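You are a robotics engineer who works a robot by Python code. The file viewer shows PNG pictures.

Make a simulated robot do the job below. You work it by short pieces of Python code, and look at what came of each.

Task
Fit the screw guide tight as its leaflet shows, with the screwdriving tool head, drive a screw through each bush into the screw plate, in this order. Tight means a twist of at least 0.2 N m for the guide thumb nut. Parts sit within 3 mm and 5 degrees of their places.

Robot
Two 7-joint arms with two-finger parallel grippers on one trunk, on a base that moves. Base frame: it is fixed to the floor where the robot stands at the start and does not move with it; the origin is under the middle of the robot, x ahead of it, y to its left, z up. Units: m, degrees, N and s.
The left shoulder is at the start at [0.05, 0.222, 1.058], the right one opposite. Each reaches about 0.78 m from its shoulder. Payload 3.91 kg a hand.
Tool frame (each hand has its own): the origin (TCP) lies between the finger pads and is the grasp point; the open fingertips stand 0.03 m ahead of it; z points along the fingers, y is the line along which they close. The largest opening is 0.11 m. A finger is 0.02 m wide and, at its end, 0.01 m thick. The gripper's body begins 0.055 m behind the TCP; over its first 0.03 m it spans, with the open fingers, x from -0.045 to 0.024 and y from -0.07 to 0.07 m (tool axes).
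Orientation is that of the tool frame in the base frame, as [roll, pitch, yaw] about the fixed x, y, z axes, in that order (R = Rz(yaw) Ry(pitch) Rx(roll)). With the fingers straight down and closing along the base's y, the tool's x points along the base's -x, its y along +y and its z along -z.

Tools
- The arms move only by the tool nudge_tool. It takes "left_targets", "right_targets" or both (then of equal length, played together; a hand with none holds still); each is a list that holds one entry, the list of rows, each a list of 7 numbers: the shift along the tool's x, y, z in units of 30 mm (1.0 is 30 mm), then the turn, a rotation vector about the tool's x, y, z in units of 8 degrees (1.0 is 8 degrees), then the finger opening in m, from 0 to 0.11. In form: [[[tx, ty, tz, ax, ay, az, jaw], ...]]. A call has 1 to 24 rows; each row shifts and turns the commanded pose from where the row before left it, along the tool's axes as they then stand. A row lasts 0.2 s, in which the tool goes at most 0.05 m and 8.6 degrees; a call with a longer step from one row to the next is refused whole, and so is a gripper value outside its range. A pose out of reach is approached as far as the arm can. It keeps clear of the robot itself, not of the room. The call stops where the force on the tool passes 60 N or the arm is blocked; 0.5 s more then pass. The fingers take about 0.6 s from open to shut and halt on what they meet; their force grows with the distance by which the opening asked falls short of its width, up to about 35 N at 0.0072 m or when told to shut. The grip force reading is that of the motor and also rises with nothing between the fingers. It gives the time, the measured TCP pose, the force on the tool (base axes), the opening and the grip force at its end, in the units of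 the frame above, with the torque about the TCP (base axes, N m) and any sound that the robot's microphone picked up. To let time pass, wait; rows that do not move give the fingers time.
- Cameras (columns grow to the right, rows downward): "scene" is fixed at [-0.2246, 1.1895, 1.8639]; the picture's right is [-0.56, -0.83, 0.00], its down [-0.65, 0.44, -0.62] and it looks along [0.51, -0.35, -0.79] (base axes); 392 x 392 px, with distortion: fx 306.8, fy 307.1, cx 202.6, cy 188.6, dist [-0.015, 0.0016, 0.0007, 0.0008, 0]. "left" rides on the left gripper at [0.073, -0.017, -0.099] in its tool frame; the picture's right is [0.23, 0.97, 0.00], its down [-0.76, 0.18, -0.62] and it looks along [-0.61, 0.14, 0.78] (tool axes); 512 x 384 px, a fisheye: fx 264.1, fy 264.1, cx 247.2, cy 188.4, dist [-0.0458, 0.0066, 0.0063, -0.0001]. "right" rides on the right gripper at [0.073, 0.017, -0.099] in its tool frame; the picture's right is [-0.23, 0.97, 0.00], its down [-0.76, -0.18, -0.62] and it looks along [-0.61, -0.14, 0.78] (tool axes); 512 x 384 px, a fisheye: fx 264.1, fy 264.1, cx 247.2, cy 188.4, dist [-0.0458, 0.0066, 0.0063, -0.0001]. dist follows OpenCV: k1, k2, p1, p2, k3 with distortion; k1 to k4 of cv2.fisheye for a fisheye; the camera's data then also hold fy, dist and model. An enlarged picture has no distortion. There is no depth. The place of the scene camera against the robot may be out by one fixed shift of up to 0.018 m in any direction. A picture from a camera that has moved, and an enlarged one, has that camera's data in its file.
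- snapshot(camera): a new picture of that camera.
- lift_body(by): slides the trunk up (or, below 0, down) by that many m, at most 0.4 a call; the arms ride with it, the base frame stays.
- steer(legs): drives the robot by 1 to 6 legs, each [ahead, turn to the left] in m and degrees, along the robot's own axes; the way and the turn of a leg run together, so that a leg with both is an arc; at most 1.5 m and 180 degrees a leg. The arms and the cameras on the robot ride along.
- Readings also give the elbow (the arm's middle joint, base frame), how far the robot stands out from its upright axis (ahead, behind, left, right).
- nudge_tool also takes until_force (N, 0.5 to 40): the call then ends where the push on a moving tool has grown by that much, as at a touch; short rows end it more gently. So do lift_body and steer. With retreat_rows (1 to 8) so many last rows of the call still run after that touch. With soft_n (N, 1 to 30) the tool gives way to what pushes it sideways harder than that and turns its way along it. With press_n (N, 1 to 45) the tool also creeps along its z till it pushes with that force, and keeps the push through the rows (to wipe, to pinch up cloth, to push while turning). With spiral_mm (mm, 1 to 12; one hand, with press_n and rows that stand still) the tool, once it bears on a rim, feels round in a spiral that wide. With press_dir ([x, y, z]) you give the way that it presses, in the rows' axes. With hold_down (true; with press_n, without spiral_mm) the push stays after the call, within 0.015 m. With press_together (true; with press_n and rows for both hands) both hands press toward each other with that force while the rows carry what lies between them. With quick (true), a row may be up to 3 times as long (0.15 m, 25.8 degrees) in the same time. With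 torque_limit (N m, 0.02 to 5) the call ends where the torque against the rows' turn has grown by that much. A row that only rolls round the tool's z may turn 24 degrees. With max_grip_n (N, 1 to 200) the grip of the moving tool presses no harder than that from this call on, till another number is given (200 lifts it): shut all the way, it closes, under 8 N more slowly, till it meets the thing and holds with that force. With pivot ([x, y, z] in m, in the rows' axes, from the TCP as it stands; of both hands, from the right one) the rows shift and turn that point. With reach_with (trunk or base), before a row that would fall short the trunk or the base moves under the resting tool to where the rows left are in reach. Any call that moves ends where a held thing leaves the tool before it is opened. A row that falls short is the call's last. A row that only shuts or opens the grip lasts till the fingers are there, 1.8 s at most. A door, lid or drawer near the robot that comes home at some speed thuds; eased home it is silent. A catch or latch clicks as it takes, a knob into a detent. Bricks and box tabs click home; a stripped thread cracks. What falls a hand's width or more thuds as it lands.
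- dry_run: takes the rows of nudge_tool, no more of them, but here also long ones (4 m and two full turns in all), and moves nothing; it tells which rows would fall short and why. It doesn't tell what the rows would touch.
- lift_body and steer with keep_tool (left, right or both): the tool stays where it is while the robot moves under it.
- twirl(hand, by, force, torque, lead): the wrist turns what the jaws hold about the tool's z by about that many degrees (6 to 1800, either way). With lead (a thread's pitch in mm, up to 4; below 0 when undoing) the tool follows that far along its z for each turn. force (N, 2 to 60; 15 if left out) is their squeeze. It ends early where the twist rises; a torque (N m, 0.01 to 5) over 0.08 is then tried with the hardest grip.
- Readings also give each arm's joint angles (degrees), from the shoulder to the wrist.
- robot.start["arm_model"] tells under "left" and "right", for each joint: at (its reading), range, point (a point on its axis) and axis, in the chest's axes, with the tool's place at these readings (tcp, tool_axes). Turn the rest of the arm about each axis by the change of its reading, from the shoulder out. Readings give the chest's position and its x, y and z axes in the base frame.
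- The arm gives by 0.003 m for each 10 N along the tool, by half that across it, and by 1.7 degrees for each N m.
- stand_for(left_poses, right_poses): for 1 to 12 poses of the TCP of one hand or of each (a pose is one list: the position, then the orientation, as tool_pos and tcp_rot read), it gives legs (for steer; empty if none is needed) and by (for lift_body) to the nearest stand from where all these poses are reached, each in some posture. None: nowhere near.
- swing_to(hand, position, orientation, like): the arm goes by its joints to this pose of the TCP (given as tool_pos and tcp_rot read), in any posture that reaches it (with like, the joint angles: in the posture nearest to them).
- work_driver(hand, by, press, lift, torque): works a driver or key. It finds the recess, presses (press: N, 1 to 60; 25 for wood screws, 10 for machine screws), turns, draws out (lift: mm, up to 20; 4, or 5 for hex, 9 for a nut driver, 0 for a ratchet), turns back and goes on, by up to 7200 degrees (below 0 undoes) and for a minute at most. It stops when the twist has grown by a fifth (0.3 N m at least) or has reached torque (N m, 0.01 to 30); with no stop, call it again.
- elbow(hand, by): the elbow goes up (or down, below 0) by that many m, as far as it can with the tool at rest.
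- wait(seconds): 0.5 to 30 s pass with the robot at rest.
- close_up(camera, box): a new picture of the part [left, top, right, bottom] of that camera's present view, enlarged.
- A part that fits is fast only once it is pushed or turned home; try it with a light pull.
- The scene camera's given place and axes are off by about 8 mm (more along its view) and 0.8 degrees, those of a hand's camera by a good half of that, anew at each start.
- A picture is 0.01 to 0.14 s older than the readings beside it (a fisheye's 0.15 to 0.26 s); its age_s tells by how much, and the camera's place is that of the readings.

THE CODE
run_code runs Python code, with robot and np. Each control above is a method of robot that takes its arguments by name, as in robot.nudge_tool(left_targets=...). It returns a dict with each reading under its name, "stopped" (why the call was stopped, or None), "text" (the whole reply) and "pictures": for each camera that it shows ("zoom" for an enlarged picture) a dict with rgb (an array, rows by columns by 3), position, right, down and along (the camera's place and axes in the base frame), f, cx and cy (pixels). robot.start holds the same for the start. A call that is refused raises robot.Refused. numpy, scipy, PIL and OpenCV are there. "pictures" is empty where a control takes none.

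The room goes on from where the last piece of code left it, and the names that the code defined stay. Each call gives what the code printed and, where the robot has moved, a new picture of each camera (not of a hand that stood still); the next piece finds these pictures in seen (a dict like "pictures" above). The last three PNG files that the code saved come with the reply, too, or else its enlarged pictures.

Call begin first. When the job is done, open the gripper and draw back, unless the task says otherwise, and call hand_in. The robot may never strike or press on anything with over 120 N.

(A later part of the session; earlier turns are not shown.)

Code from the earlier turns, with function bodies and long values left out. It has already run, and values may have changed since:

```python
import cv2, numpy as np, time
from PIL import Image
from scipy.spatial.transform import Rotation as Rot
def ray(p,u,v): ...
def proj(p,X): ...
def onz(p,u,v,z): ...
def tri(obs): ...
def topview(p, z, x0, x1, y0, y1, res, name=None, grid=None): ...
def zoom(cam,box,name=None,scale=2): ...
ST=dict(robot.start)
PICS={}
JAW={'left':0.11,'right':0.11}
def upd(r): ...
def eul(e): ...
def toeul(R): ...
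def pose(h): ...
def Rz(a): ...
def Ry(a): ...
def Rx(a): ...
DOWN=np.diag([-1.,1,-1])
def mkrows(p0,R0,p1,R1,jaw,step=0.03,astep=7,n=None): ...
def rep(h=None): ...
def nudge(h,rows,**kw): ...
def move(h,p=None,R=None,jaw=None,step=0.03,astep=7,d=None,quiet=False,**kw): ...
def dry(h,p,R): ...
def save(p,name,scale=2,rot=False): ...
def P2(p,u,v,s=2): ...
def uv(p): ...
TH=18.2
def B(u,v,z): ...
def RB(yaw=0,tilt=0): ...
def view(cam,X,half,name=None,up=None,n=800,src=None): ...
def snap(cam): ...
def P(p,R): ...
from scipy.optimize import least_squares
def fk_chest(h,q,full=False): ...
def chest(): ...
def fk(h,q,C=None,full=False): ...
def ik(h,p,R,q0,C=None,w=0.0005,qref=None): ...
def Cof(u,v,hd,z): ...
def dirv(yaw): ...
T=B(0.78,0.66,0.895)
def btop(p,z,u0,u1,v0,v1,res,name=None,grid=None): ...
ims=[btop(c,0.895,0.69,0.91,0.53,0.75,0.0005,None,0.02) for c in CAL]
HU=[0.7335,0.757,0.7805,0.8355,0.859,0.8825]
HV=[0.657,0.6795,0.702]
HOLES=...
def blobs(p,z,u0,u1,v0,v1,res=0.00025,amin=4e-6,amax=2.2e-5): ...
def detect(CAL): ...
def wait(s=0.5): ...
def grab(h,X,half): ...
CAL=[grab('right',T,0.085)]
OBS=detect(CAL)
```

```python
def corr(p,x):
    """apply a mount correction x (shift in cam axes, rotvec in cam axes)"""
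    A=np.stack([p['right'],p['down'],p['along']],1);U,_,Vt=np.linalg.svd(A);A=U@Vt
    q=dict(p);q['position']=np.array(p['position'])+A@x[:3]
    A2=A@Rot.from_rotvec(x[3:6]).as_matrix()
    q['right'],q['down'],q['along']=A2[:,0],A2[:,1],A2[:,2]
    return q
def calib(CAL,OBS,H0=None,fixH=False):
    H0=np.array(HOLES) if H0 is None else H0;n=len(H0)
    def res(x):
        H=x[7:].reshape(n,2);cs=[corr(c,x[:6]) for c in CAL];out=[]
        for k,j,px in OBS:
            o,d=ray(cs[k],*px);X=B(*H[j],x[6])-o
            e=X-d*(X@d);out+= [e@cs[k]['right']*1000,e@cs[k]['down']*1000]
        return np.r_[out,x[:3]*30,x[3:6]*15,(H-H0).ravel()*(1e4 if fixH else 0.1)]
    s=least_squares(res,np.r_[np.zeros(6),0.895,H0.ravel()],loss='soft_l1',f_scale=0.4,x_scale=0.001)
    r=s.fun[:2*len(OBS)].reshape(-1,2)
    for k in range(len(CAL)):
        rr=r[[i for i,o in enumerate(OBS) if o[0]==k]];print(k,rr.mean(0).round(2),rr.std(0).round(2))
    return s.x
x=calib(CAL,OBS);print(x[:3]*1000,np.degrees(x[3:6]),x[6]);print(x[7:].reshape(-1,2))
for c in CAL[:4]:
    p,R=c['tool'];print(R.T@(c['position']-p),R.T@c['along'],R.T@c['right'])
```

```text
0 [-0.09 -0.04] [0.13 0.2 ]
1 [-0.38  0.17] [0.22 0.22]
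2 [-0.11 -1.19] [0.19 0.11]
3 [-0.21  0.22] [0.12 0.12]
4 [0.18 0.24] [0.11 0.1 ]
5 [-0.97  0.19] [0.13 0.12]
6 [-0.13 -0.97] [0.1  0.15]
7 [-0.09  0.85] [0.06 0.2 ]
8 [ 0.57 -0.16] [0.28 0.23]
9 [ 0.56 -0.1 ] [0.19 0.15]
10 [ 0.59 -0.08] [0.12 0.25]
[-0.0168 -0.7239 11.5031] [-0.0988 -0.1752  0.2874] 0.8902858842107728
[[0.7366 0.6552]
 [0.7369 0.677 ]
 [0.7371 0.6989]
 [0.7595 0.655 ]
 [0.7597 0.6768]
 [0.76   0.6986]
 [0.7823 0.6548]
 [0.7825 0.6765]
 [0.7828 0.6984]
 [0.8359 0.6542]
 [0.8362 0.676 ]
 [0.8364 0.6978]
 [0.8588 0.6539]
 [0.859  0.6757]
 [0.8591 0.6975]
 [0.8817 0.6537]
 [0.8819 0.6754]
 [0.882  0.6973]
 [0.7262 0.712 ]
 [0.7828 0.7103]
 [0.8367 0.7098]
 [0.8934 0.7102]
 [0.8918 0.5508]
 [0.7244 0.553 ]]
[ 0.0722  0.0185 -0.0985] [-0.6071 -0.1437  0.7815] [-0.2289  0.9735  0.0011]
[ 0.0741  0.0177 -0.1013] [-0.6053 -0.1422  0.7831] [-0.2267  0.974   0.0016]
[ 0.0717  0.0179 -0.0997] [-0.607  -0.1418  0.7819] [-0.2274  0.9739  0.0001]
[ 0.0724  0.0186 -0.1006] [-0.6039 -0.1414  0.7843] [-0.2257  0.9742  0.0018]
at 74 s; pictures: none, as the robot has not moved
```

```python
for i in range(4):
    r=robot.snapshot(camera='right');c=r['pictures']['right']
    print(r.get('t'),r.get('right_tool_pos'),r.get('right_tcp_rot'),c['position'],c['along'],c['right'],r.get('right_joint angles'))
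    r=wait(0.5);print('w',r['t'],r['right_tool_pos'],r['right_tcp_rot'],r['right_joint angles'],r['chest position'],r['robot x, y, heading'])
print(r['text'])
```

```text
None None None [0.4312 0.8541 1.1262] [ 0.6167  0.0554 -0.7852] [-0.0916  0.9958 -0.0016] None
w 74.3 [0.5052, 0.8605, 1.026] [-180.0, -0.3, -161.7] [112.1, 42.5, -109.1, 76.6, -73.1, 90.4, -118.6] [-0.0468, 0.6522, 1.128] [-0.0456, 0.6492, 48.4]
None None None [0.4313 0.8541 1.1261] [ 0.6167  0.0553 -0.7852] [-0.0912  0.9958 -0.0016] None
w 74.8 [0.5052, 0.8605, 1.026] [-180.0, -0.3, -161.7] [112.1, 42.5, -109.1, 76.6, -73.1, 90.4, -118.6] [-0.0468, 0.6522, 1.128] [-0.0456, 0.6492, 48.4]
None None None [0.4313 0.8541 1.1262] [ 0.6166  0.0553 -0.7852] [-0.0912  0.9958 -0.0015] None
w 75.3 [0.5052, 0.8605, 1.026] [-180.0, -0.3, -161.7] [112.1, 42.5, -109.1, 76.6, -73.1, 90.4, -118.6] [-0.0468, 0.6522, 1.128] [-0.0456, 0.6492, 48.4]
None None None [0.4313 0.8541 1.1262] [ 0.6166  0.0553 -0.7852] [-0.0912  0.9958 -0.0015] None
w 75.8 [0.5052, 0.8605, 1.026] [-180.0, -0.3, -161.7] [112.1, 42.5, -109.1, 76.6, -73.1, 90.4, -118.6] [-0.0468, 0.6522, 1.128] [-0.0456, 0.6492, 48.4]
t: 75.8
left_tool_pos: [-0.0908, 1.053, 1.2715]
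left_tcp_rot: [180.0, 0.3, -131.5]
left_force: [0.0, 0.0, -0.5]
left_mean force: [-0.05, 0.17, 0.11]
left_moment: [0.0, 0.03, 0.02]
left_grip_width: 0.11
left_gripper_force: 0.0
left_joint angles: [6.5, 133.3, 33.7, 99.9, 144.4, -111.5, 32.7]
left_elbow: [-0.3375, 0.9746, 1.3412]
right_tool_pos: [0.5052, 0.8605, 1.026]
right_tcp_rot: [-180.0, -0.3, -161.7]
right_force: [0.3, -0.2, -0.1]
right_mean force: [0.15, 0.07, -0.13]
right_moment: [-0.01, -0.02, 0.0]
right_grip_width: 0.11
right_gripper_force: 0.2
right_joint angles: [112.1, 42.5, -109.1, 76.6, -73.1, 90.4, -118.6]
right_elbow: [0.4378, 0.5795, 1.2083]
trunk travel left (down, up): [-0.37, 0.113]
robot x, y, heading: [-0.0456, 0.6492, 48.4]
stands out: [0.572, 0.293, 0.506, 0.478]
chest position: [-0.0468, 0.6522, 1.128]
chest axes: [[0.6644, 0.7474, 0.0], [-0.7474, 0.6644, 0.0], [0.0, 0.0, 1.0]]
at 76 s; pictures: scene
```

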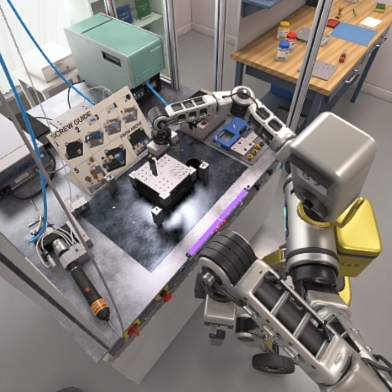

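```python
def camR(c):
    A=np.stack([c['right'],c['down'],c['along']],1);U,_,Vt=np.linalg.svd(A);return U@Vt
rel=[(c['tool'][1].T@(c['position']-c['tool'][0]),c['tool'][1].T@camR(c)) for c in CAL]
tp=np.array([r[0] for r in rel]);print(tp.mean(0),tp.std(0))
Rm=Rot.from_matrix([r[1] for r in rel]).mean();print(Rm.as_matrix(),np.degrees((Rm.inv()*Rot.from_matrix([r[1] for r in rel])).as_rotvec()).std(0))
def fromtool(c,p,R,w=1.0):
    q=dict(c);q['position']=w*(p+R@tp.mean(0))+(1-w)*c['position']
    A=Rot.from_matrix([R@Rm.as_matrix(),camR(c)]).mean([w,1-w+1e-9]).as_matrix();q['right'],q['down'],q['along']=A.T;return q
print('tool');x1=calib([fromtool(c,*c['tool']) for c in CAL],OBS);print(x1[:3]*1000,np.degrees(x1[3:6]),x1[6])
print('fk');x2=calib([fromtool(c,*fk('right',c['q'])) for c in CAL],OBS);print(x2[:3]*1000,np.degrees(x2[3:6]),x2[6])
for c in CAL:
    p,R=fk('right',c['q']);print((c['tool'][0]-p)*1000,(c['position']-p-R@tp.mean(0))*1000,np.degrees(Rot.from_matrix(c['tool'][1]@R.T).as_rotvec()),np.degrees(Rot.from_matrix(camR(c)@(R@Rm.as_matrix()).T).as_rotvec()))
```

```text
[ 0.0735  0.0176 -0.0997] [0.0012 0.0009 0.001 ]
[[-0.2272 -0.762  -0.6065]
 [ 0.9739 -0.1777 -0.1415]
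 [ 0.     -0.6227  0.7824]] [0.0756 0.057  0.0879]
tool
0 [ 0.24 -0.23] [0.11 0.2 ]
1 [-0.81 -0.07] [0.2  0.18]
2 [-0.    0.23] [0.19 0.12]
3 [ 0.29 -0.1 ] [0.14 0.26]
4 [-0.25  0.77] [0.19 0.23]
5 [ 0.85 -0.66] [0.07 0.1 ]
6 [-0.32  0.13] [0.12 0.15]
7 [-0.47 -0.33] [0.08 0.15]
8 [ 1.32 -0.09] [0.1  0.24]
9 [-0.33  0.59] [0.15 0.22]
10 [ 0.16 -0.2 ] [0.2  0.23]
[ 0.1531 -0.9968 10.0986] [-0.1876 -0.4183  0.4975] 0.8886629628210714
fk
0 [-0.19  0.18] [0.12 0.36]
1 [0.17 0.14] [0.22 0.38]
2 [0.19 0.3 ] [0.38 0.42]
3 [0.12 1.02] [0.12 0.31]
4 [-0.27 -0.53] [0.09 0.14]
5 [-0.03  0.06] [0.19 0.18]
6 [0.28 0.01] [0.18 0.22]
7 [ 0.06 -0.03] [0.33 0.34]
8 [-0.5  -0.45] [0.45 0.15]
9 [0.05 0.25] [0.27 0.22]
10 [ 0.07 -0.22] [0.15 0.11]
[-0.4899  2.1452  8.5899] [ 0.3794 -0.157   0.0643] 0.8887394939339895
[ 0.5812 -0.5301  3.2328] [1.5059 0.7006 2.2198] [0.0144 0.1058 0.0758] [-0.0248  0.0105 -0.0278]
[1.1587 1.2498 2.1883] [0.9443 1.209  3.9077] [ 0.0404 -0.0824 -0.0254] [-0.0138  0.0066  0.0228]
[-0.1571  0.8818  3.1284] [1.4906 0.2047 3.1799] [ 0.0241 -0.0126  0.0728] [-0.0091 -0.0479  0.0595]
[0.5616 0.2552 1.6841] [1.7262 0.656  2.7894] [-0.0871 -0.05   -0.0407] [-0.0171  0.1535  0.0183]
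[ 0.4803  2.2228 -0.1119] [ 0.3399  1.3024 -0.1806] [ 0.0825 -0.1187 -0.0865] [ 0.0913 -0.004  -0.0296]
[-0.2382 -0.014   2.7518] [1.5414 1.6621 1.9523] [ 0.0992  0.0207 -0.0252] [ 0.0045 -0.0528 -0.0122]
[ 1.0816 -0.1858 -0.2976] [-0.0508  0.9008 -0.0521] [0.0954 0.0823 0.0839] [0.0478 0.0594 0.013 ]
[ 0.7372 -0.3353  0.3963] [ 1.0881  1.7286 -0.1904] [0.0744 0.1184 0.0424] [ 0.0435 -0.0118 -0.0379]
[-1.0855 -0.0145  0.2331] [-0.7435  0.9983  1.6646] [0.0356 0.0893 0.2017] [ 0.0135 -0.0202  0.1389]
[1.0195 0.4922 0.7322] [-0.2884  1.0134  0.2068] [ 0.1199 -0.0258  0.0165] [ 0.0453 -0.0628  0.0515]
[0.0752 0.3655 0.2971] [0.6751 0.0764 0.2227] [ 0.0934 -0.0956 -0.1654] [ 0.0742 -0.134  -0.0814]
at 76 s; pictures: none, as the robot has not moved
```

```python
def jaw(h,w,n=1,**kw):
    r=nudge(h,[[0,0,0,0,0,0,float(w)]]*n,**kw);return r
def toolcam(z,h='right'):
    """the picture with its camera given in tool axes (nominal mount)"""
    q=dict(z);s=1 if h=='right' else -1
    q['position']=np.array([0.0733,0.0171*s,-0.0997])
    A=Rm.as_matrix().copy()
    if h=='left': A=np.array([[0.2272,-0.762,-0.6065],[0.9739,0.1777,0.1415],[0,-0.6227,0.7824]])
    q['right'],q['down'],q['along']=A.T;return q
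FT={}
ims=[]
for w in (0.11,0.02):
    jaw('right',w);wait(0.6);snap('right');print(ST['right_grip_width'])
    for s in(-1,1):
        c=proj(toolcam(PICS['right']),[0,s*w/2,0.025])[0]
        z=zoom('right',[c[0]-40,c[1]-40,c[0]+40,c[1]+40]);FT[(w,s)]=z
        im=z['rgb'].copy()
        for xx in(-0.01,0.01):
            q=proj(toolcam(z),[xx,s*w/2,0.03])[0];cv2.drawMarker(im,(int(q[0]),int(q[1])),(255,0,0),0,9,1)
            q=proj(corr(toolcam(z),x),[xx,s*w/2,0.03])[0];cv2.drawMarker(im,(int(q[0]),int(q[1])),(0,255,0),0,9,1)
        ims.append(im)
Image.fromarray(np.vstack([np.hstack(ims[:2]),np.hstack(ims[2:])])).save('a.png')
```

```text
0.11
0.0203
at 78 s; pictures: scene, right, a.png
```

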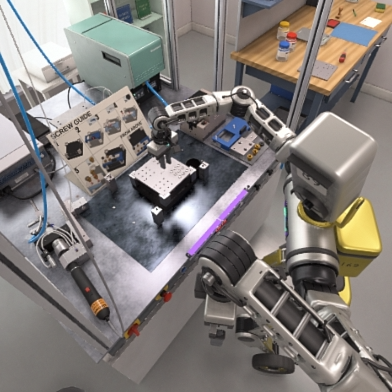

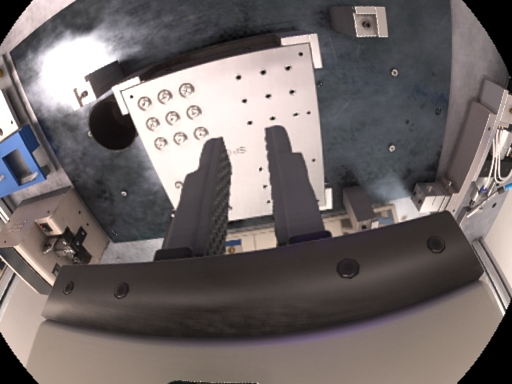

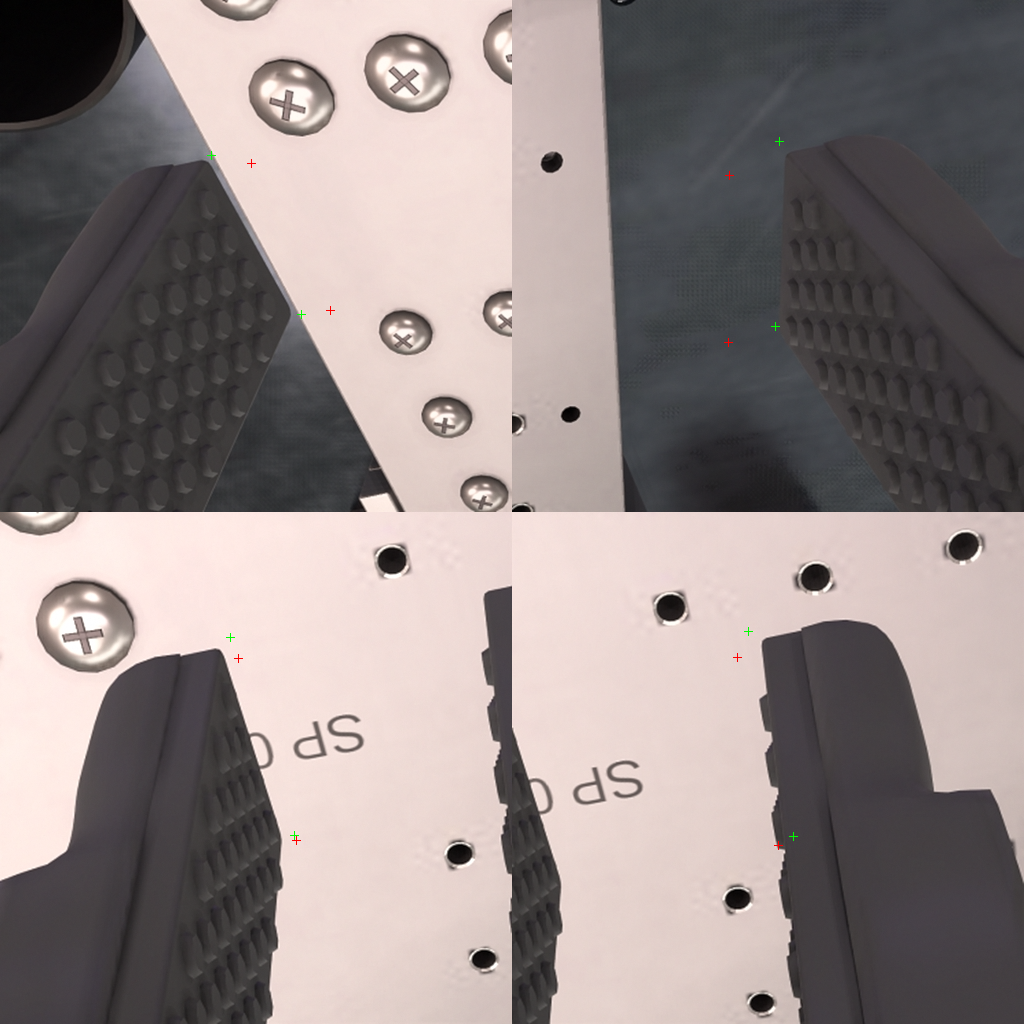

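```python
MOUNT={}
def nominal(h):
    q=toolcam({},h);A=np.stack([q['right'],q['down'],q['along']],1);U,_,Vt=np.linalg.svd(A);return q['position'],U@Vt
def place(z,p,R,M):
    q=dict(z);q['position']=p+R@M[0];A=R@M[1];q['right'],q['down'],q['along']=A.T;return q
def avgpose(z,h):
    t,A=nominal(h);p,R=z['tool']
    R2=camR(z)@A.T;Ra=Rot.from_matrix([R,R2]).mean().as_matrix()
    return 0.5*(p+z['position']-Ra@t),Ra
def fullcal(h,CAL,OBS,FOBS,H0,z0,wH=0.1,wz=0.1):
    t0,A0=nominal(h);n=len(H0);m=len(CAL);PS=[avgpose(c,h) for c in CAL]
    byk=[[o for o in OBS if o[0]==k] for k in range(m)]
    def un(x): return (t0+x[:3],Rot.from_rotvec(x[3:6]).as_matrix()@A0)
    def res(x):
        M=un(x);H=x[9:9+2*n].reshape(n,2);N=x[9+2*n:].reshape(m,6);out=[]
        for k in range(m):
            c=place(CAL[k],PS[k][0]+N[k,:3],Rot.from_rotvec(N[k,3:]).as_matrix()@PS[k][1],M)
            X=np.array([B(*H[o[1]],x[6]) for o in byk[k]]);px=np.array([o[2] for o in byk[k]])
            out.append(((proj(c,X)-px)/c['f']*np.linalg.norm(X-c['position'],axis=1)[:,None]/0.0002).ravel())
        for z,sx,sy,w,px in FOBS:
            c=place(z,np.zeros(3),np.eye(3),M);out.append((proj(c,[sx*x[7],sy*(w/2+x[8]),0.03])[0]-px)/c['f']*0.14/0.0002)
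        out+=[(N[:,:3]/0.0005).ravel(),(N[:,3:]/np.radians(0.06)).ravel(),(H-H0).ravel()*wH,[(x[6]-z0)*wz]]
        return np.concatenate(out)
    s=least_squares(res,np.r_[np.zeros(6),z0,0.009,0.001,H0.ravel(),np.zeros(6*m)],loss='soft_l1',f_scale=2.0,x_scale=0.001,max_nfev=15)
    x=s.x;print('shift',x[:3]*1000,'rot',np.degrees(x[3:6]),'z',x[6],'a,b',x[7:9],'rms',s.fun.std())
    k=2*len(OBS);print(s.fun[k:k+2*len(FOBS)].round(1));print((x[9+2*n:].reshape(m,6)[:,:3]*1000).round(1))
    return un(x),x[9:9+2*n].reshape(n,2),x[6]
FOBS=[(FT[(0.11,-1)],1,-1,0.11,(208,161)),(FT[(0.11,-1)],-1,-1,0.11,(291,313)),(FT[(0.11,1)],1,1,0.11,(274,154)),(FT[(0.11,1)],-1,1,0.11,(272,343)),(FT[(0.02,-1)],1,-1,0.0203,(221,138)),(FT[(0.02,-1)],-1,-1,0.0203,(281,328)),(FT[(0.02,1)],1,1,0.0203,(250,128))]
MOUNT['right'],HH,ZP=fullcal('right',CAL,OBS,FOBS,np.array(HOLES),0.89)
print(HH)
```

```text
shift [-4.4481 -1.4938  6.8361] rot [ 0.0885  0.0274 -0.1182] z 0.8893954222648666 a,b [0.01   0.0016] rms 0.7401252828100984
[ 1.4 -0.2  3.   1.4 -0.3  0.2 -2.5 -4.8 -2.1  0.3 -1.1  1.5  3.8 -0.4]
[[-0.2  1.7 -0.1]
 [-0.2  0.4 -0.5]
 [-0.7  0.9  0.4]
 [-0.6  0.7  0.5]
 [-1.1 -0.1  1.4]
 [-1.2  0.2  0.1]
 [-1.5  1.1  0.3]
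 [-1.7  0.1 -0.3]
 [ 0.5  0.3 -0.7]
 [-0.4 -0.1 -0.2]
 [ 0.2  1.7 -0.2]]
[[0.735  0.6559]
 [0.7351 0.6781]
 [0.7351 0.7003]
 [0.7583 0.6558]
 [0.7583 0.678 ]
 [0.7584 0.7002]
 [0.7814 0.6558]
 [0.7815 0.6779]
 [0.7816 0.7001]
 [0.8359 0.6556]
 [0.836  0.6778]
 [0.8361 0.7   ]
 [0.8591 0.6556]
 [0.8592 0.6778]
 [0.8592 0.6999]
 [0.8823 0.6555]
 [0.8824 0.6777]
 [0.8825 0.6999]
 [0.724  0.7135]
 [0.7815 0.7124]
 [0.8363 0.7122]
 [0.8938 0.713 ]
 [0.8933 0.5512]
 [0.7234 0.5519]]
at 78 s; pictures: none, as the robot has not moved
```

```python
def fullcal(h,CAL,OBS,FOBS,H0,z0,wH=0.1,wz=0.1,wf=0.0003):
    t0,A0=nominal(h);n=len(H0);m=len(CAL);PS=[avgpose(c,h) for c in CAL]
    byk=[[o for o in OBS if o[0]==k] for k in range(m)];RT=Rz(TH)
    def un(x): return (t0+x[:3],Rot.from_rotvec(x[3:6]).as_matrix()@A0)
    def res(x):
        M=un(x);H=x[9:9+2*n].reshape(n,2);N=x[9+2*n:].reshape(m,6);out=[]
        XX=np.c_[H,np.full(n,x[6])]@RT.T
        for k in range(m):
            c=place(CAL[k],PS[k][0]+N[k,:3],Rot.from_rotvec(N[k,3:]).as_matrix()@PS[k][1],M)
            X=XX[[o[1] for o in byk[k]]];px=np.array([o[2] for o in byk[k]])
            out.append(((proj(c,X)-px)/c['f']*np.linalg.norm(X-c['position'],axis=1)[:,None]/0.0002).ravel())
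        for z,sx,sy,w,px in FOBS:
            c=place(z,np.zeros(3),np.eye(3),M);out.append((proj(c,[sx*x[7],sy*(w/2+x[8]),0.03])[0]-px)/c['f']*0.14/wf)
        out+=[(N[:,:3]/0.0005).ravel(),(N[:,3:]/np.radians(0.06)).ravel(),(H-H0).ravel()*wH,[(x[6]-z0)*wz,(x[7]-0.009)*10,(x[8]-0.001)*10]]
        return np.concatenate(out)
    x=np.r_[np.zeros(6),z0,0.009,0.001,H0.ravel(),np.zeros(6*m)]
    for it in range(6):
        r=res(x);J=np.stack([(res(x+1e-6*e)-r)/1e-6 for e in np.eye(len(x))],1)
        w=np.ones(len(r)) if it<2 else 1/np.sqrt(np.maximum(1,np.abs(r)/2.5))
        x=x-np.linalg.lstsq(J*w[:,None],r*w,rcond=None)[0]
    r=res(x);sd=np.sqrt(np.diag(np.linalg.pinv(J.T@J)))
    print('shift',x[:3]*1000,sd[:3]*1000,'rot',np.degrees(x[3:6]),'z',x[6],sd[6],'a,b',x[7:9],'rms',r.std())
    k=2*len(OBS);print(r[k:k+2*len(FOBS)].round(1));print((x[9+2*n:].reshape(m,6)[:,:3]*1000).round(1))
    return un(x),x[9:9+2*n].reshape(n,2),x[6]
M0,_,_=fullcal('right',CAL,OBS,[],np.array(HOLES),0.89)
MOUNT['right'],HH,ZP=fullcal('right',CAL,OBS,FOBS,np.array(HOLES),0.89)
print(HH)
```

```text
shift [-6.8432 -1.8537 10.1206] [0.497  0.367  1.3965] rot [ 0.0849  0.0369 -0.1483] z 0.8894984221575586 0.0007548394929758626 a,b [0.009 0.001] rms 0.5613138891913577
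[]
[[-0.4  0.1  0.3]
 [-0.2 -0.6 -0.1]
 [-0.5  0.3  0.3]
 [-0.2  0.   0.3]
 [-0.2 -0.8  0.4]
 [-0.1  0.1 -0.3]
 [ 0.2  0.3 -0.1]
 [-0.2  0.  -0. ]
 [ 1.   0.3 -0.4]
 [ 0.2 -0.1  0.1]
 [ 0.4  0.4 -0.5]]
shift [-6.1352 -1.905   9.9087] [0.3042 0.2246 0.506 ] rot [ 0.0991  0.015  -0.2925] z 0.8888461036260072 0.00045808239234660823 a,b [0.0098 0.0006] rms 0.5825369366806604
[-1.1 -0.5 -0.   0.8  0.9  0.2 -0.8 -2.9  0.4 -0.6  0.8  0.5 -0.4  0.2]
[[-0.2  0.4  0.2]
 [ 0.1 -0.5 -0.2]
 [-0.4  0.3  0.3]
 [-0.4  0.1  0.3]
 [-0.4 -0.7  0.6]
 [-0.3 -0.2 -0.3]
 [-0.   0.4 -0. ]
 [-0.4 -0.1 -0.1]
 [ 1.1  0.2 -0.4]
 [ 0.3 -0.4 -0. ]
 [ 0.5  0.5 -0.5]]
[[0.7361 0.6546]
 [0.7361 0.6765]
 [0.7361 0.6985]
 [0.7591 0.6546]
 [0.7591 0.6766]
 [0.7591 0.6985]
 [0.782  0.6547]
 [0.782  0.6765]
 [0.782  0.6985]
 [0.8358 0.6547]
 [0.8358 0.6766]
 [0.8358 0.6985]
 [0.8587 0.6547]
 [0.8587 0.6766]
 [0.8587 0.6984]
 [0.8816 0.6547]
 [0.8817 0.6765]
 [0.8817 0.6985]
 [0.725  0.7115]
 [0.7818 0.7106]
 [0.836  0.7106]
 [0.8927 0.7115]
 [0.8928 0.5517]
 [0.725  0.5519]]
at 78 s; pictures: none, as the robot has not moved
```

```python
def calp(z,h,mode='avg'):
    z=dict(z);z['tool']=pose(h);z['hand']=h
    if h not in MOUNT: return z
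    p,R=avgpose(z,h) if mode=='avg' else z['tool']
    q=place(z,p,R,MOUNT[h]);q['tool']=(p,R);return q
def snap(cam,mode='avg'):
    z=robot.snapshot(camera=cam)['pictures'][cam]
    PICS[cam]=z if cam=='scene' else calp(z,cam,mode);return PICS[cam]
def zbox(cam,box):
    z=robot.close_up(camera=cam,box=[int(b) for b in box])['pictures']['zoom'];p=PICS[cam]
    for k in('position','right','down','along','tool'):
        if k in p: z[k]=p[k]
    return z
def view(cam,X,half,name=None,up=None,n=800):
    p=PICS[cam]
    X=np.array(X,float);o=np.array(p['position']);a=X-o;D=np.linalg.norm(a);a/=D
    if up is None: up=np.array([0,0,1.])+0.3*(a*[1,1,0])
    r=np.cross(a,up);r/=np.linalg.norm(r);d=np.cross(a,r)
    c=proj(p,[X+half*(i*r+j*d) for i in(-1,0,1) for j in(-1,0,1)])
    H,W=p['rgb'].shape[:2]
    z=zbox(cam,[max(0,c[:,0].min()),max(0,c[:,1].min()),min(W,c[:,0].max()+1),min(H,c[:,1].max()+1)])
    f=(n/2)/(half/D)
    v={'position':o,'right':r,'down':d,'along':a,'f':f,'cx':(n-1)/2,'cy':(n-1)/2,'tool':p.get('tool')}
    J,I=np.meshgrid(np.arange(n),np.arange(n))
    Pp=o+a+((J.ravel()-v['cx'])/f)[:,None]*r+((I.ravel()-v['cy'])/f)[:,None]*d
    q=proj(z,Pp).astype(np.float32)
    v['rgb']=cv2.remap(np.ascontiguousarray(z['rgb']),q[:,0].reshape(n,n),q[:,1].reshape(n,n),cv2.INTER_CUBIC)
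    v['z']=z
    if name: Image.fromarray(v['rgb']).save(name)
    return v
def look(h,mode='avg'):
    wait(0.5);return snap(h,mode)
def T3(*obs):
    X,e=tri(obs);return uv(X),e
move('right',B(0.66,0.45,1.06),RB(-45),jaw=0.11)
move('right',B(0.66,0.25,0.99),RB(-90))
look('right');vA=view('right',B(0.665,0.20,0.83),0.12,'a.png',n=1000)
```

```text
right t 80.4 pos [0.4843, 0.6345, 1.0576] rot [-179.9, 0.2, 153.2] F [-1.2, 0.5, 0.4] M [0.02, -0.05, 0.02] w 0.1101 gf 0.1 q [130.4, 85.0, -109.0, 111.2, -79.0, 108.5, -77.4] stop None
right t 82.5 pos [0.5508, 0.4401, 0.9919] rot [179.8, -0.1, 108.1] F [-0.2, 0.8, -0.1] M [-0.01, 0.0, -0.01] w 0.1101 gf 0.1 q [103.6, 109.9, -87.7, 98.2, -92.5, 105.4, -71.9] stop None
  miss 0.0044 ["right joints allow a turn about the tool's z of: [240.0, -100.0]"]
at 83 s; pictures: scene, right, a.png
```

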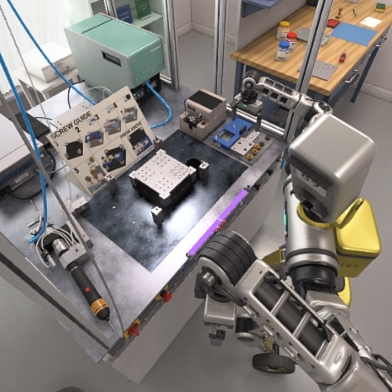

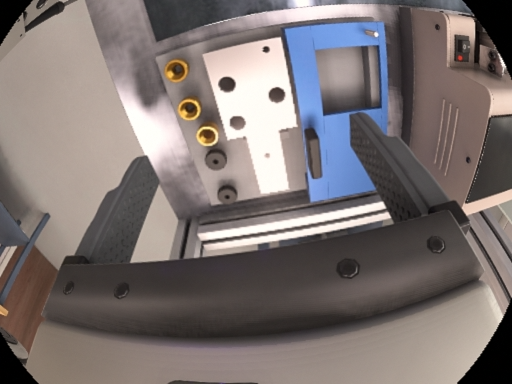

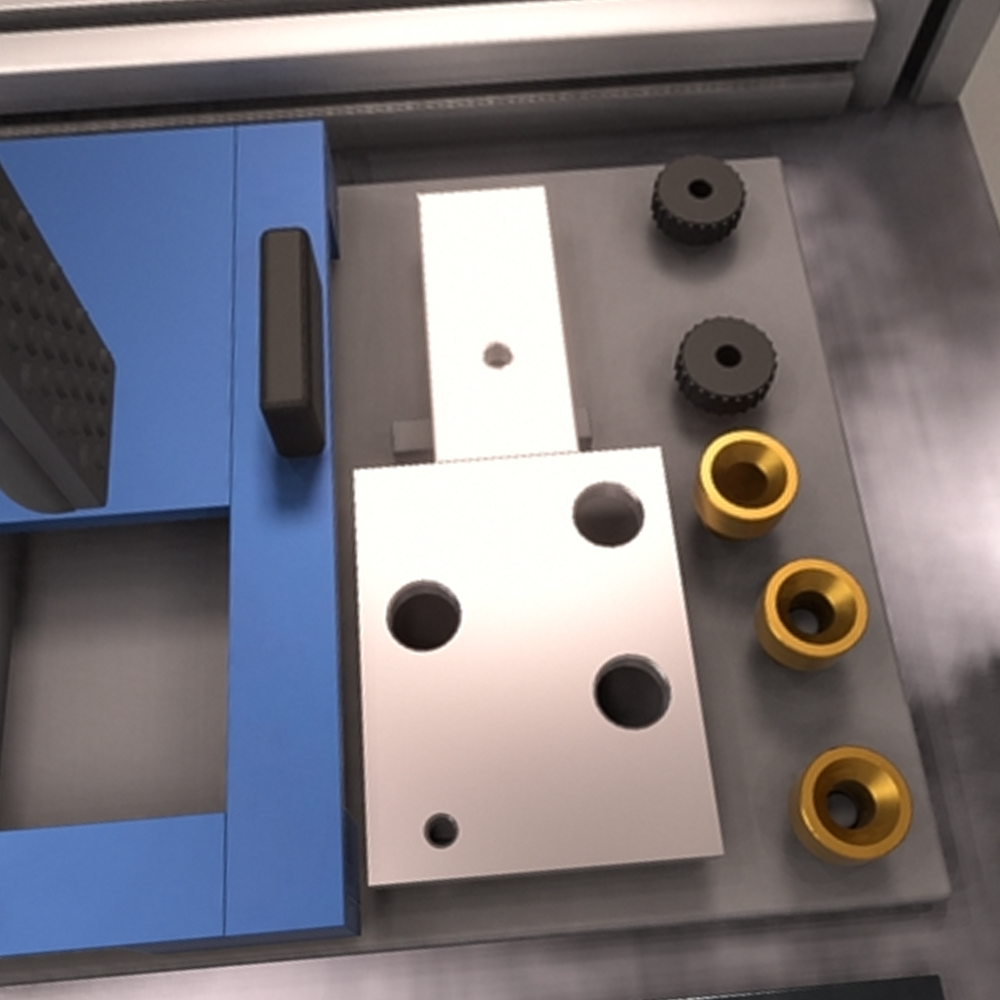

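```python
def move(h,p=None,R=None,jaw=None,step=0.03,astep=7,d=None,quiet=False,settle=True,**kw):
    p0,R0=pose(h)
    p=p0 if p is None else np.array(p,float)
    if d is not None: p=p+B(*d)
    R=R0 if R is None else R
    jaw=JAW[h] if jaw is None else jaw
    rows=mkrows(p0,R0,p,R,jaw,step,astep)
    for i in range(0,len(rows),24):
        r=nudge(h,rows[i:i+24],**kw)
        if r['stopped']: break
    ex=[l for l in r['text'].split('\n') if not any(l.startswith(s) for s in('t:','left','right_','right joints','trunk t','robot x','stands','chest','at '))]
    if r['stopped'] or ex: print('STOP',r['stopped'],ex,'F',r[h+'_force'],'pos',uv(r[h+'_tool_pos']))
    if settle: wait(0.5)
    if not quiet: rep(h)
    e=np.linalg.norm(pose(h)[0]-p)
    if e>0.004 and not r['stopped']: print('  miss %.4f'%e)
    return r
def rep(h):
    p,R=pose(h);Rb=Rz(-TH)@R
    F=ST.get(h+'_mean force',ST[h+'_force'])
    print(h,'t',ST['t'],'uvz',uv(p),'ypr',Rot.from_matrix(Rb@DOWN.T).as_euler('ZYX',degrees=True).round(1),'F',uv(F).round(1),'M',uv(ST[h+'_moment']).round(2),'w',ST[h+'_grip_width'],'gf',ST[h+'_gripper_force'],'q',np.round(ST[h+'_joint angles']).astype(int))
vA2=view('right',B(0.735,0.21,0.835),0.12,'c.png',n=1000)
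move('right',B(0.62,0.22,0.99),RB(0))
snap('right');vB=view('right',B(0.675,0.21,0.83),0.13,'b.png',n=1000)
```

```text
right t 86.4 uvz [0.6267 0.2236 0.9901] ypr [-0.1  0.  -0.2] F [0.1 0.1 0.4] M [-0.03 -0.    0.02] w 0.1101 gf 0.1 q [  92  118  -81  103  -89  100 -165]
  miss 0.0076
at 86 s; pictures: scene, right, c.png, b.png
```

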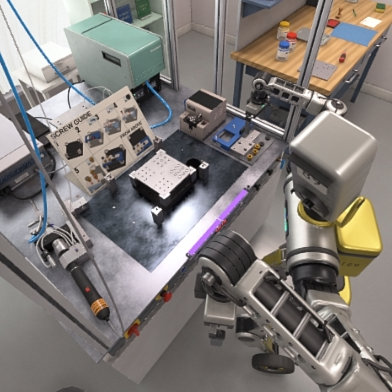

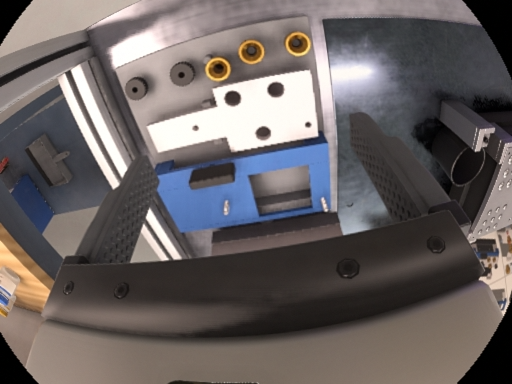

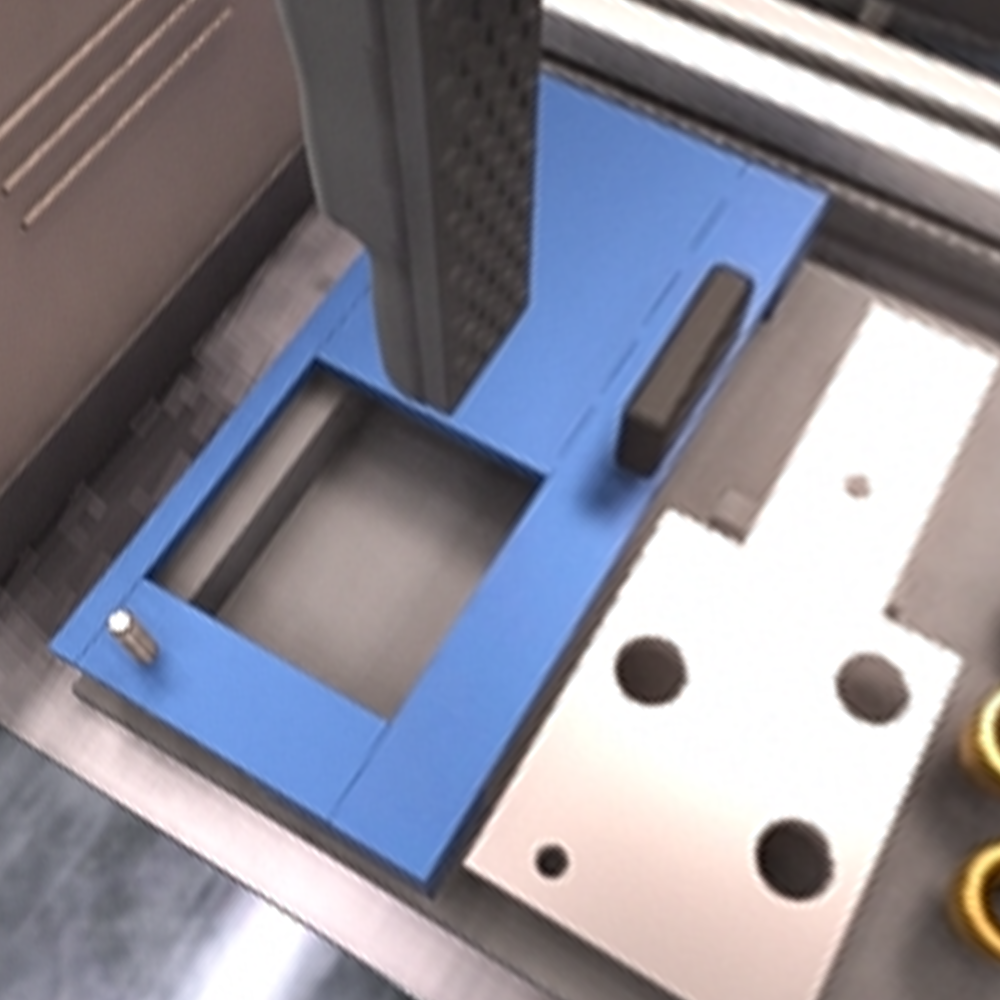

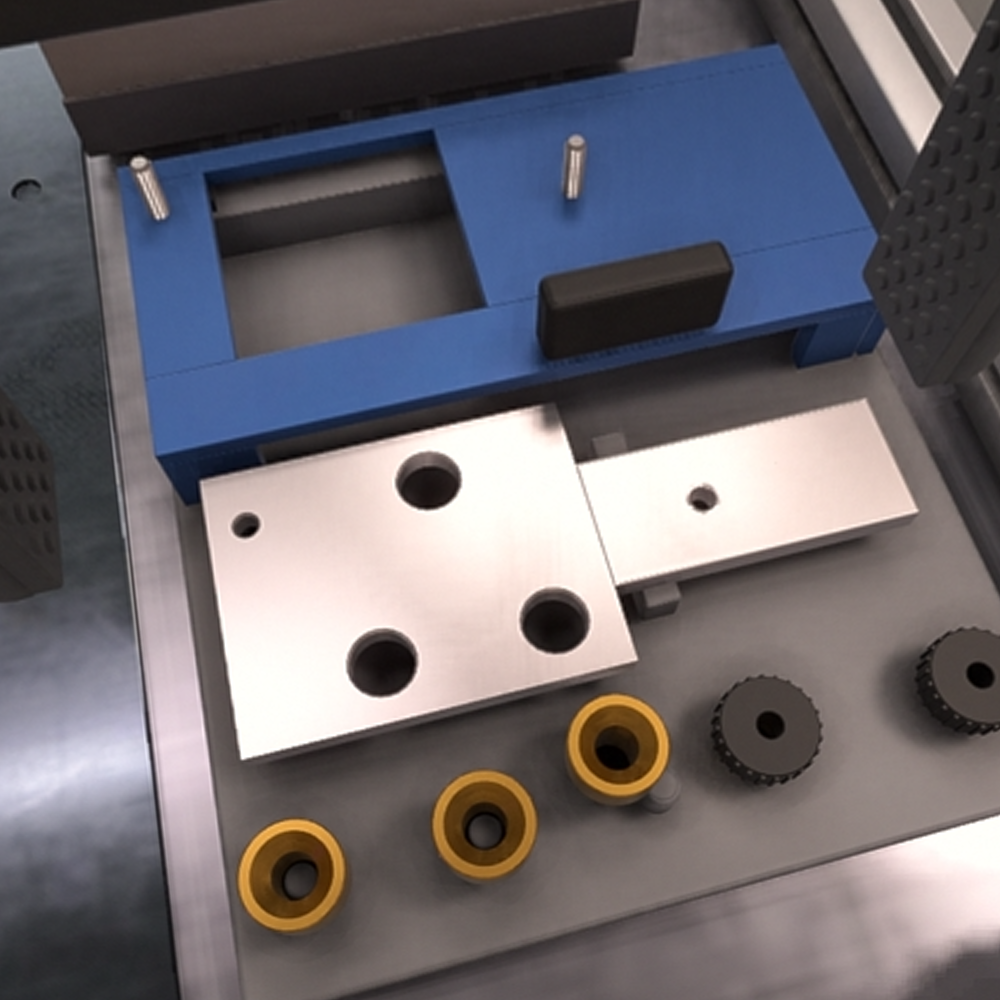

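```python
F={}
for n,a,b in [('b1',(854,795),(292,875)),('b2',(815,605),(484,822)),('b3',(749,475),(618,745)),('n1',(728,355),(770,724)),('n2',(700,188),(980,675)),
 ('pA',(424,615),(429,479)),('pB',(608,513),(555,620)),('pC',(632,691),(382,662)),('ps1',(441,830),(245,524)),('ps2',(498,354),(703,497)),
 ('pc_BL',(369,885),(200,481)),('pc_FL',(723,853),(241,759)),('pc_FR',(661,447),(636,659)),('pc_BR',(353,468),(555,404)),('pt_B',(417,194),(865,399)),('pt_F',(545,186),(917,512)),
 ('f_FL',(345,930),(156,456)),('win_FL',(224,812),(235,359)),('win_FR',(229,506),(487,307)),('f_leg',(361,933),(186,503)),
 ('h_L',(284,405),(545,288)),('h_R',(283,233),(724,251))]:
    F[n],e=T3((vA,*a),(vB,*b));print(n,F[n],e)
for n,a,b in [('stud1top',(120,622),(140,162)),('stud1bot',(146,656),(162,214)),('f_BL',(50,648),(118,168)),('win_BL',(141,577),(204,173)),('win_BR',(316,356),(434,130)),('f_FL',(427,884),(156,456))]:
    F[n],e=T3((vA2,*a),(vB,*b));print(n,F[n],e)
print('f_FR',uv(onz(vA,324,120,F['win_FR'][2])),'f_BR',uv(onz(vB,778,44,F['win_FR'][2])),'stud2',uv(onz(vB,572,194,F['win_FR'][2])),uv(onz(vB,575,141,F['stud1top'][2])))
```

```text
b1 [0.5962 0.2767 0.8348] [0.3, 0.3]
b2 [0.5964 0.2339 0.8347] [0.3, 0.3]
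b3 [0.6055 0.1999 0.8338] [0.4, 0.4]
n1 [0.6027 0.1618 0.8259] [0.4, 0.4]
n2 [0.6015 0.1074 0.8256] [0.3, 0.3]
pA [0.685  0.227  0.8299] [0.6, 0.6]
pB [0.6396 0.2052 0.8296] [0.4, 0.4]
pC [0.6396 0.2488 0.8298] [0.4, 0.4]
ps1 [0.684  0.2754 0.8305] [0.4, 0.4]
ps2 [0.6622 0.1589 0.83  ] [0.5, 0.5]
pc_BL [0.6997 0.2852 0.8295] [0.4, 0.4]
pc_FL [0.6249 0.2851 0.8299] [0.2, 0.2]
pc_FR [0.6248 0.1891 0.8308] [0.5, 0.5]
pc_BR [0.6999 0.188  0.8285] [0.0, 0.0]
pt_B [0.68   0.1058 0.8289] [0.3, 0.3]
pt_F [0.6448 0.1062 0.8293] [0.3, 0.3]
f_FL [0.704  0.2939 0.8389] [1.0, 1.0]
win_FL [0.7278 0.2696 0.8398] [0.5, 0.5]
win_FR [0.7279 0.2003 0.8393] [0.4, 0.4]
f_leg [0.7036 0.2931 0.8121] [0.5, 0.5]
h_L [0.7107 0.1898 0.8662] [0.7, 0.7]
h_R [0.711  0.1432 0.865 ] [1.0, 1.0]
stud1top [0.7825 0.2832 0.8596] [0.8, 0.8]
stud1bot [0.7831 0.2835 0.838 ] [1.1, 1.1]
f_BL [0.8012 0.2933 0.8407] [0.8, 0.8]
win_BL [0.7956 0.2694 0.8382] [0.7, 0.7]
win_BR [0.7944 0.2    0.8391] [0.5, 0.5]
f_FL [0.703  0.2934 0.8407] [0.8, 0.8]
f_FR [0.7035 0.0874 0.8393] f_BR [0.803  0.0868 0.8393] stud2 [0.7607 0.1664 0.8393] [0.7613 0.1666 0.8596]
at 86 s; pictures: none, as the robot has not moved
```

```python
print(uv(ST['right_elbow']))
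move('right',B(0.66,0.20,0.98),RB(-90),jaw=0.04)
move('right',B(0.711,0.174,0.925),RB(-90))
print(uv(ST['right_elbow']))
snap('right');vC=view('right',B(0.72,0.17,0.86),0.06,'a.png',n=800)
```

```text
[0.346  0.1706 1.1274]
right t 89.8 uvz [0.6574 0.2001 0.9789] ypr [-89.7   0.1  -0.1] F [ 0.2 -0.3  0.2] M [-0.03 -0.01 -0.03] w 0.0402 gf 0.0 q [ 87 113 -80  91 -88  97 -81]
right t 91.4 uvz [0.7116 0.1727 0.9268] ypr [-90.2  -0.1   0.1] F [-0.  -0.1 -0. ] M [ 0.   -0.02  0.  ] w 0.0402 gf 0.0 q [ 84 103 -87  73 -88  87 -89]
[0.4239 0.1893 1.1283]
at 91 s; pictures: scene, right, a.png
```

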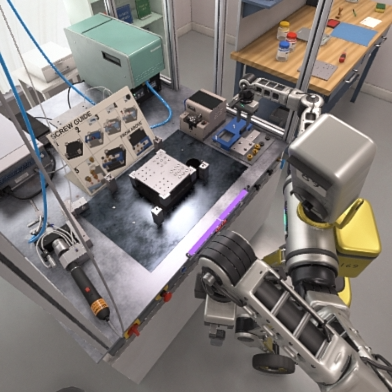

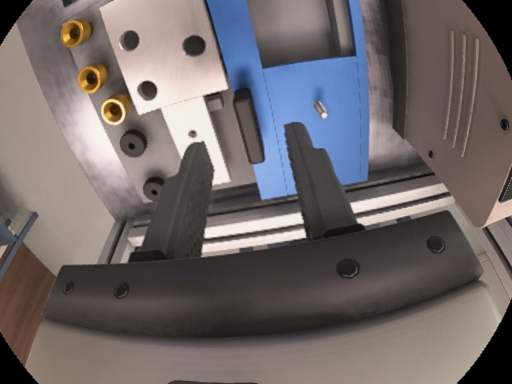

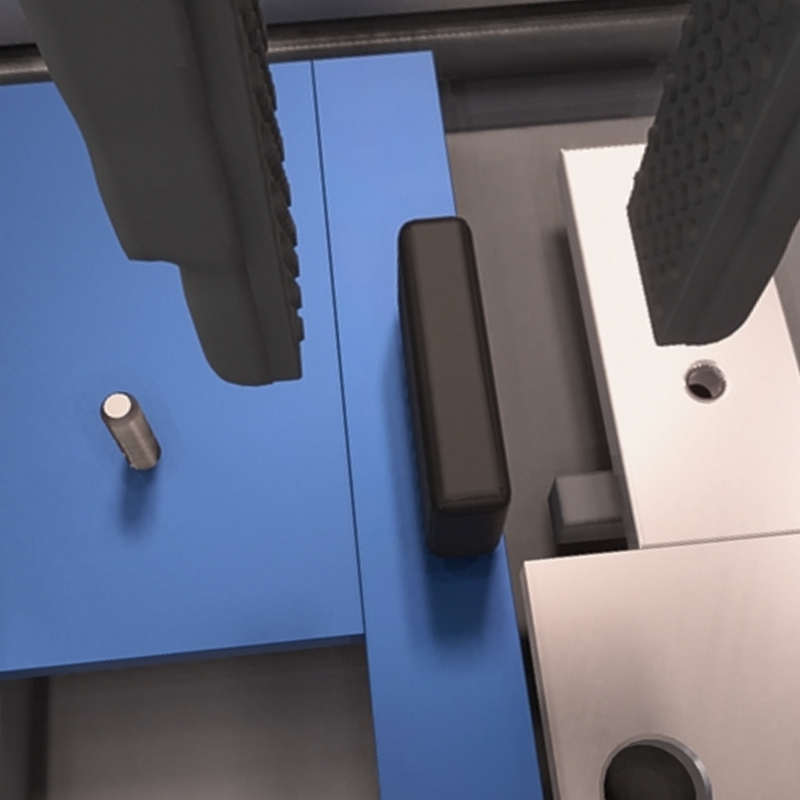

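```python
def Z(v,a,b,z): return uv(onz(v,a,b,z))
print(Z(vC,433,223,0.8655),Z(vC,471,497,0.8655),Z(vC,432,50,0.8395),Z(vC,363,634,0.8395),Z(vC,117,405,0.8596),uv(vC['tool'][0]))
print(T3((vC,117,405),(vB,575,141)),T3((vC,363,634),(vB,487,307)))
hc=(Z(vC,433,223,0.8655)+Z(vC,471,497,0.8655))/2
d=np.array([hc[0],0.174,0.8735])-uv(vC['tool'][0]);print(d)
move('right',d=d,R=RB(-90),step=0.012,until_force=8)
```

```text
[0.712  0.1431 0.8655] [0.7119 0.1883 0.8655] [0.7049 0.0865 0.8395] [0.7288 0.1999 0.8395] [0.7622 0.1663 0.8596] [0.712  0.173  0.9272]
(array([0.7624, 0.1661, 0.8586]), [0.2, 0.2]) (array([0.7288, 0.1997, 0.8384]), [0.0, 0.0])
[-0.0001  0.001  -0.0537]
right t 94.5 uvz [0.7121 0.1758 0.8724] ypr [-90.2  -0.1   0.1] F [ 0.3 -0.2  0.3] M [-0.02  0.01  0.  ] w 0.0402 gf 0.0 q [ 80 101 -95  72 -84  76 -89]
at 95 s; pictures: scene, right
```

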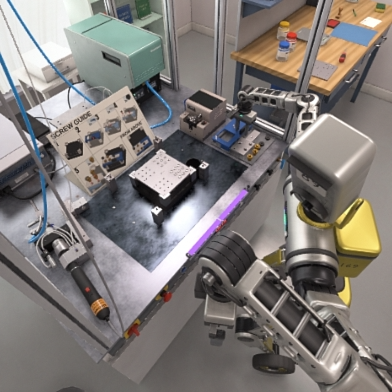

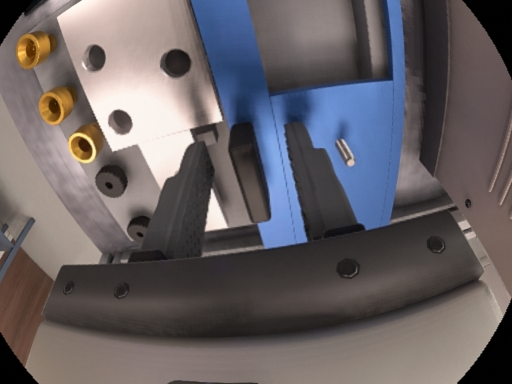

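```python
jaw('right',0.018);jaw('right',0.0);look('right');rep('right')
def intool(v,X): p,R=v['tool'];return R.T@(X-p)
g0=view('right',B(0.76,0.2,0.84),0.075,'a.png',n=800)
move('right',d=[0,0,0.04],step=0.008)
snap('right');g1=view('right',B(0.76,0.2,0.88),0.075,'b.png',n=800)
```

```text
right t 96.2 uvz [0.712  0.1756 0.8724] ypr [-90.3  -0.1   0.1] F [-0.8 -0.2 -0.4] M [0.01 0.04 0.02] w 0.0116 gf 35.5 q [ 80 101 -95  72 -84  76 -89]
right t 98.4 uvz [0.7124 0.1727 0.9122] ypr [-90.2   0.1   0. ] F [-0.2  0.2 -3.7] M [-0.01  0.13 -0.01] w 0.0116 gf 34.6 q [ 82 102 -88  73 -87  85 -89]
at 98 s; pictures: scene, right, a.png, b.png
```

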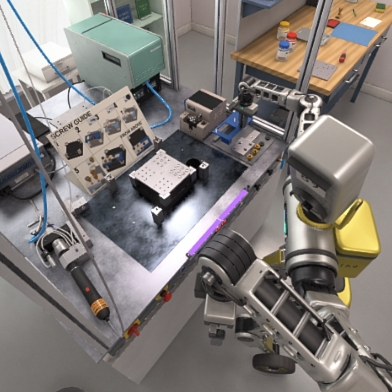

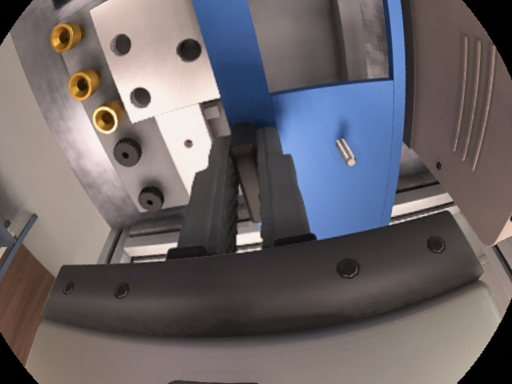

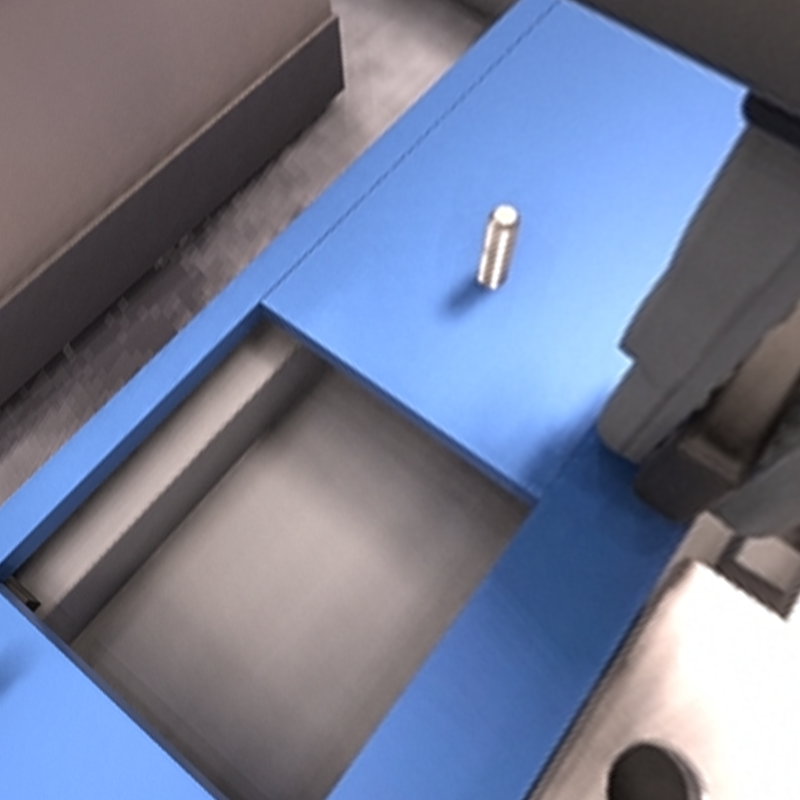

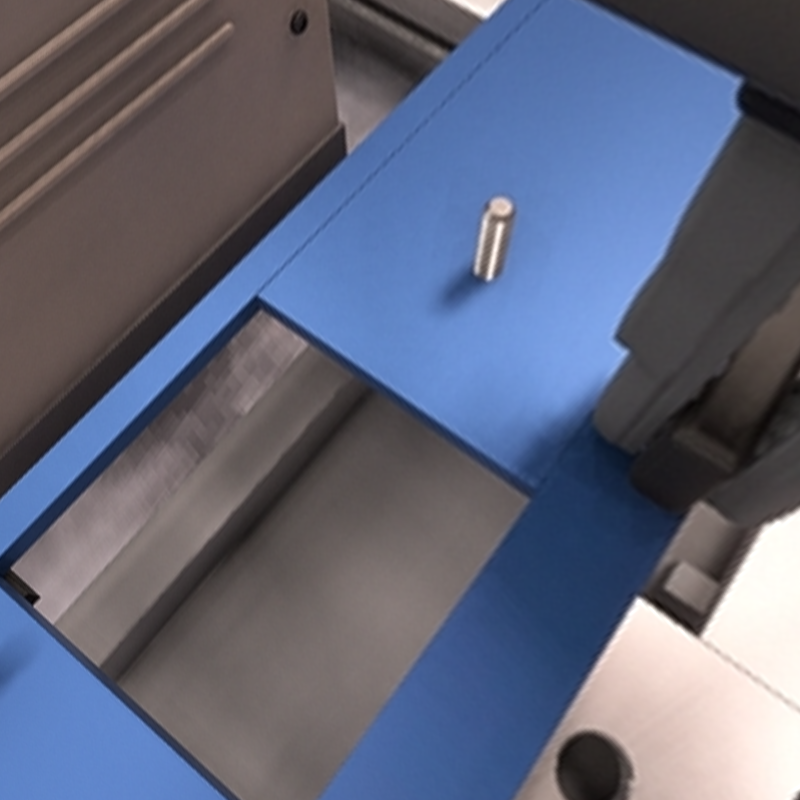

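```python
move('right',B(0.66,0.2,1.0),RB(-90),step=0.02)
move('right',B(0.62,0.47,1.10),RB(-90),step=0.025)
print(dry('left',B(0.52,0.80,1.0),RB(-55,55)))
print(dry('left',B(0.64,0.78,1.0),RB(-25,30)))
```

```text
right t 100.4 uvz [0.6591 0.1992 1.0019] ypr [-90.2   0.1   0. ] F [-0.2  0.2 -3.7] M [-0.03  0.14 -0.04] w 0.0116 gf 34.8 q [ 82 113 -74  91 -87  99 -81]
right t 104.9 uvz [0.6203 0.4735 1.0981] ypr [-89.8   0.1  -0.1] F [-0.5 -0.1 -3.7] M [-0.04  0.15  0.02] w 0.0116 gf 35.0 q [  8 120   6 116 -56  89 -35]
  miss 0.0040
every row is in reach
left hand would fall short: row 9, 10, 11, 12, 13, 14 (row 9: joint 2 at its end (1 is at the shoulder); short by 0.024 m and 3.0 degrees; another posture of the arm reaches the last pose; with reach_with the robot looks for a place from which the rows are in reach)
at 105 s; pictures: scene, right
```

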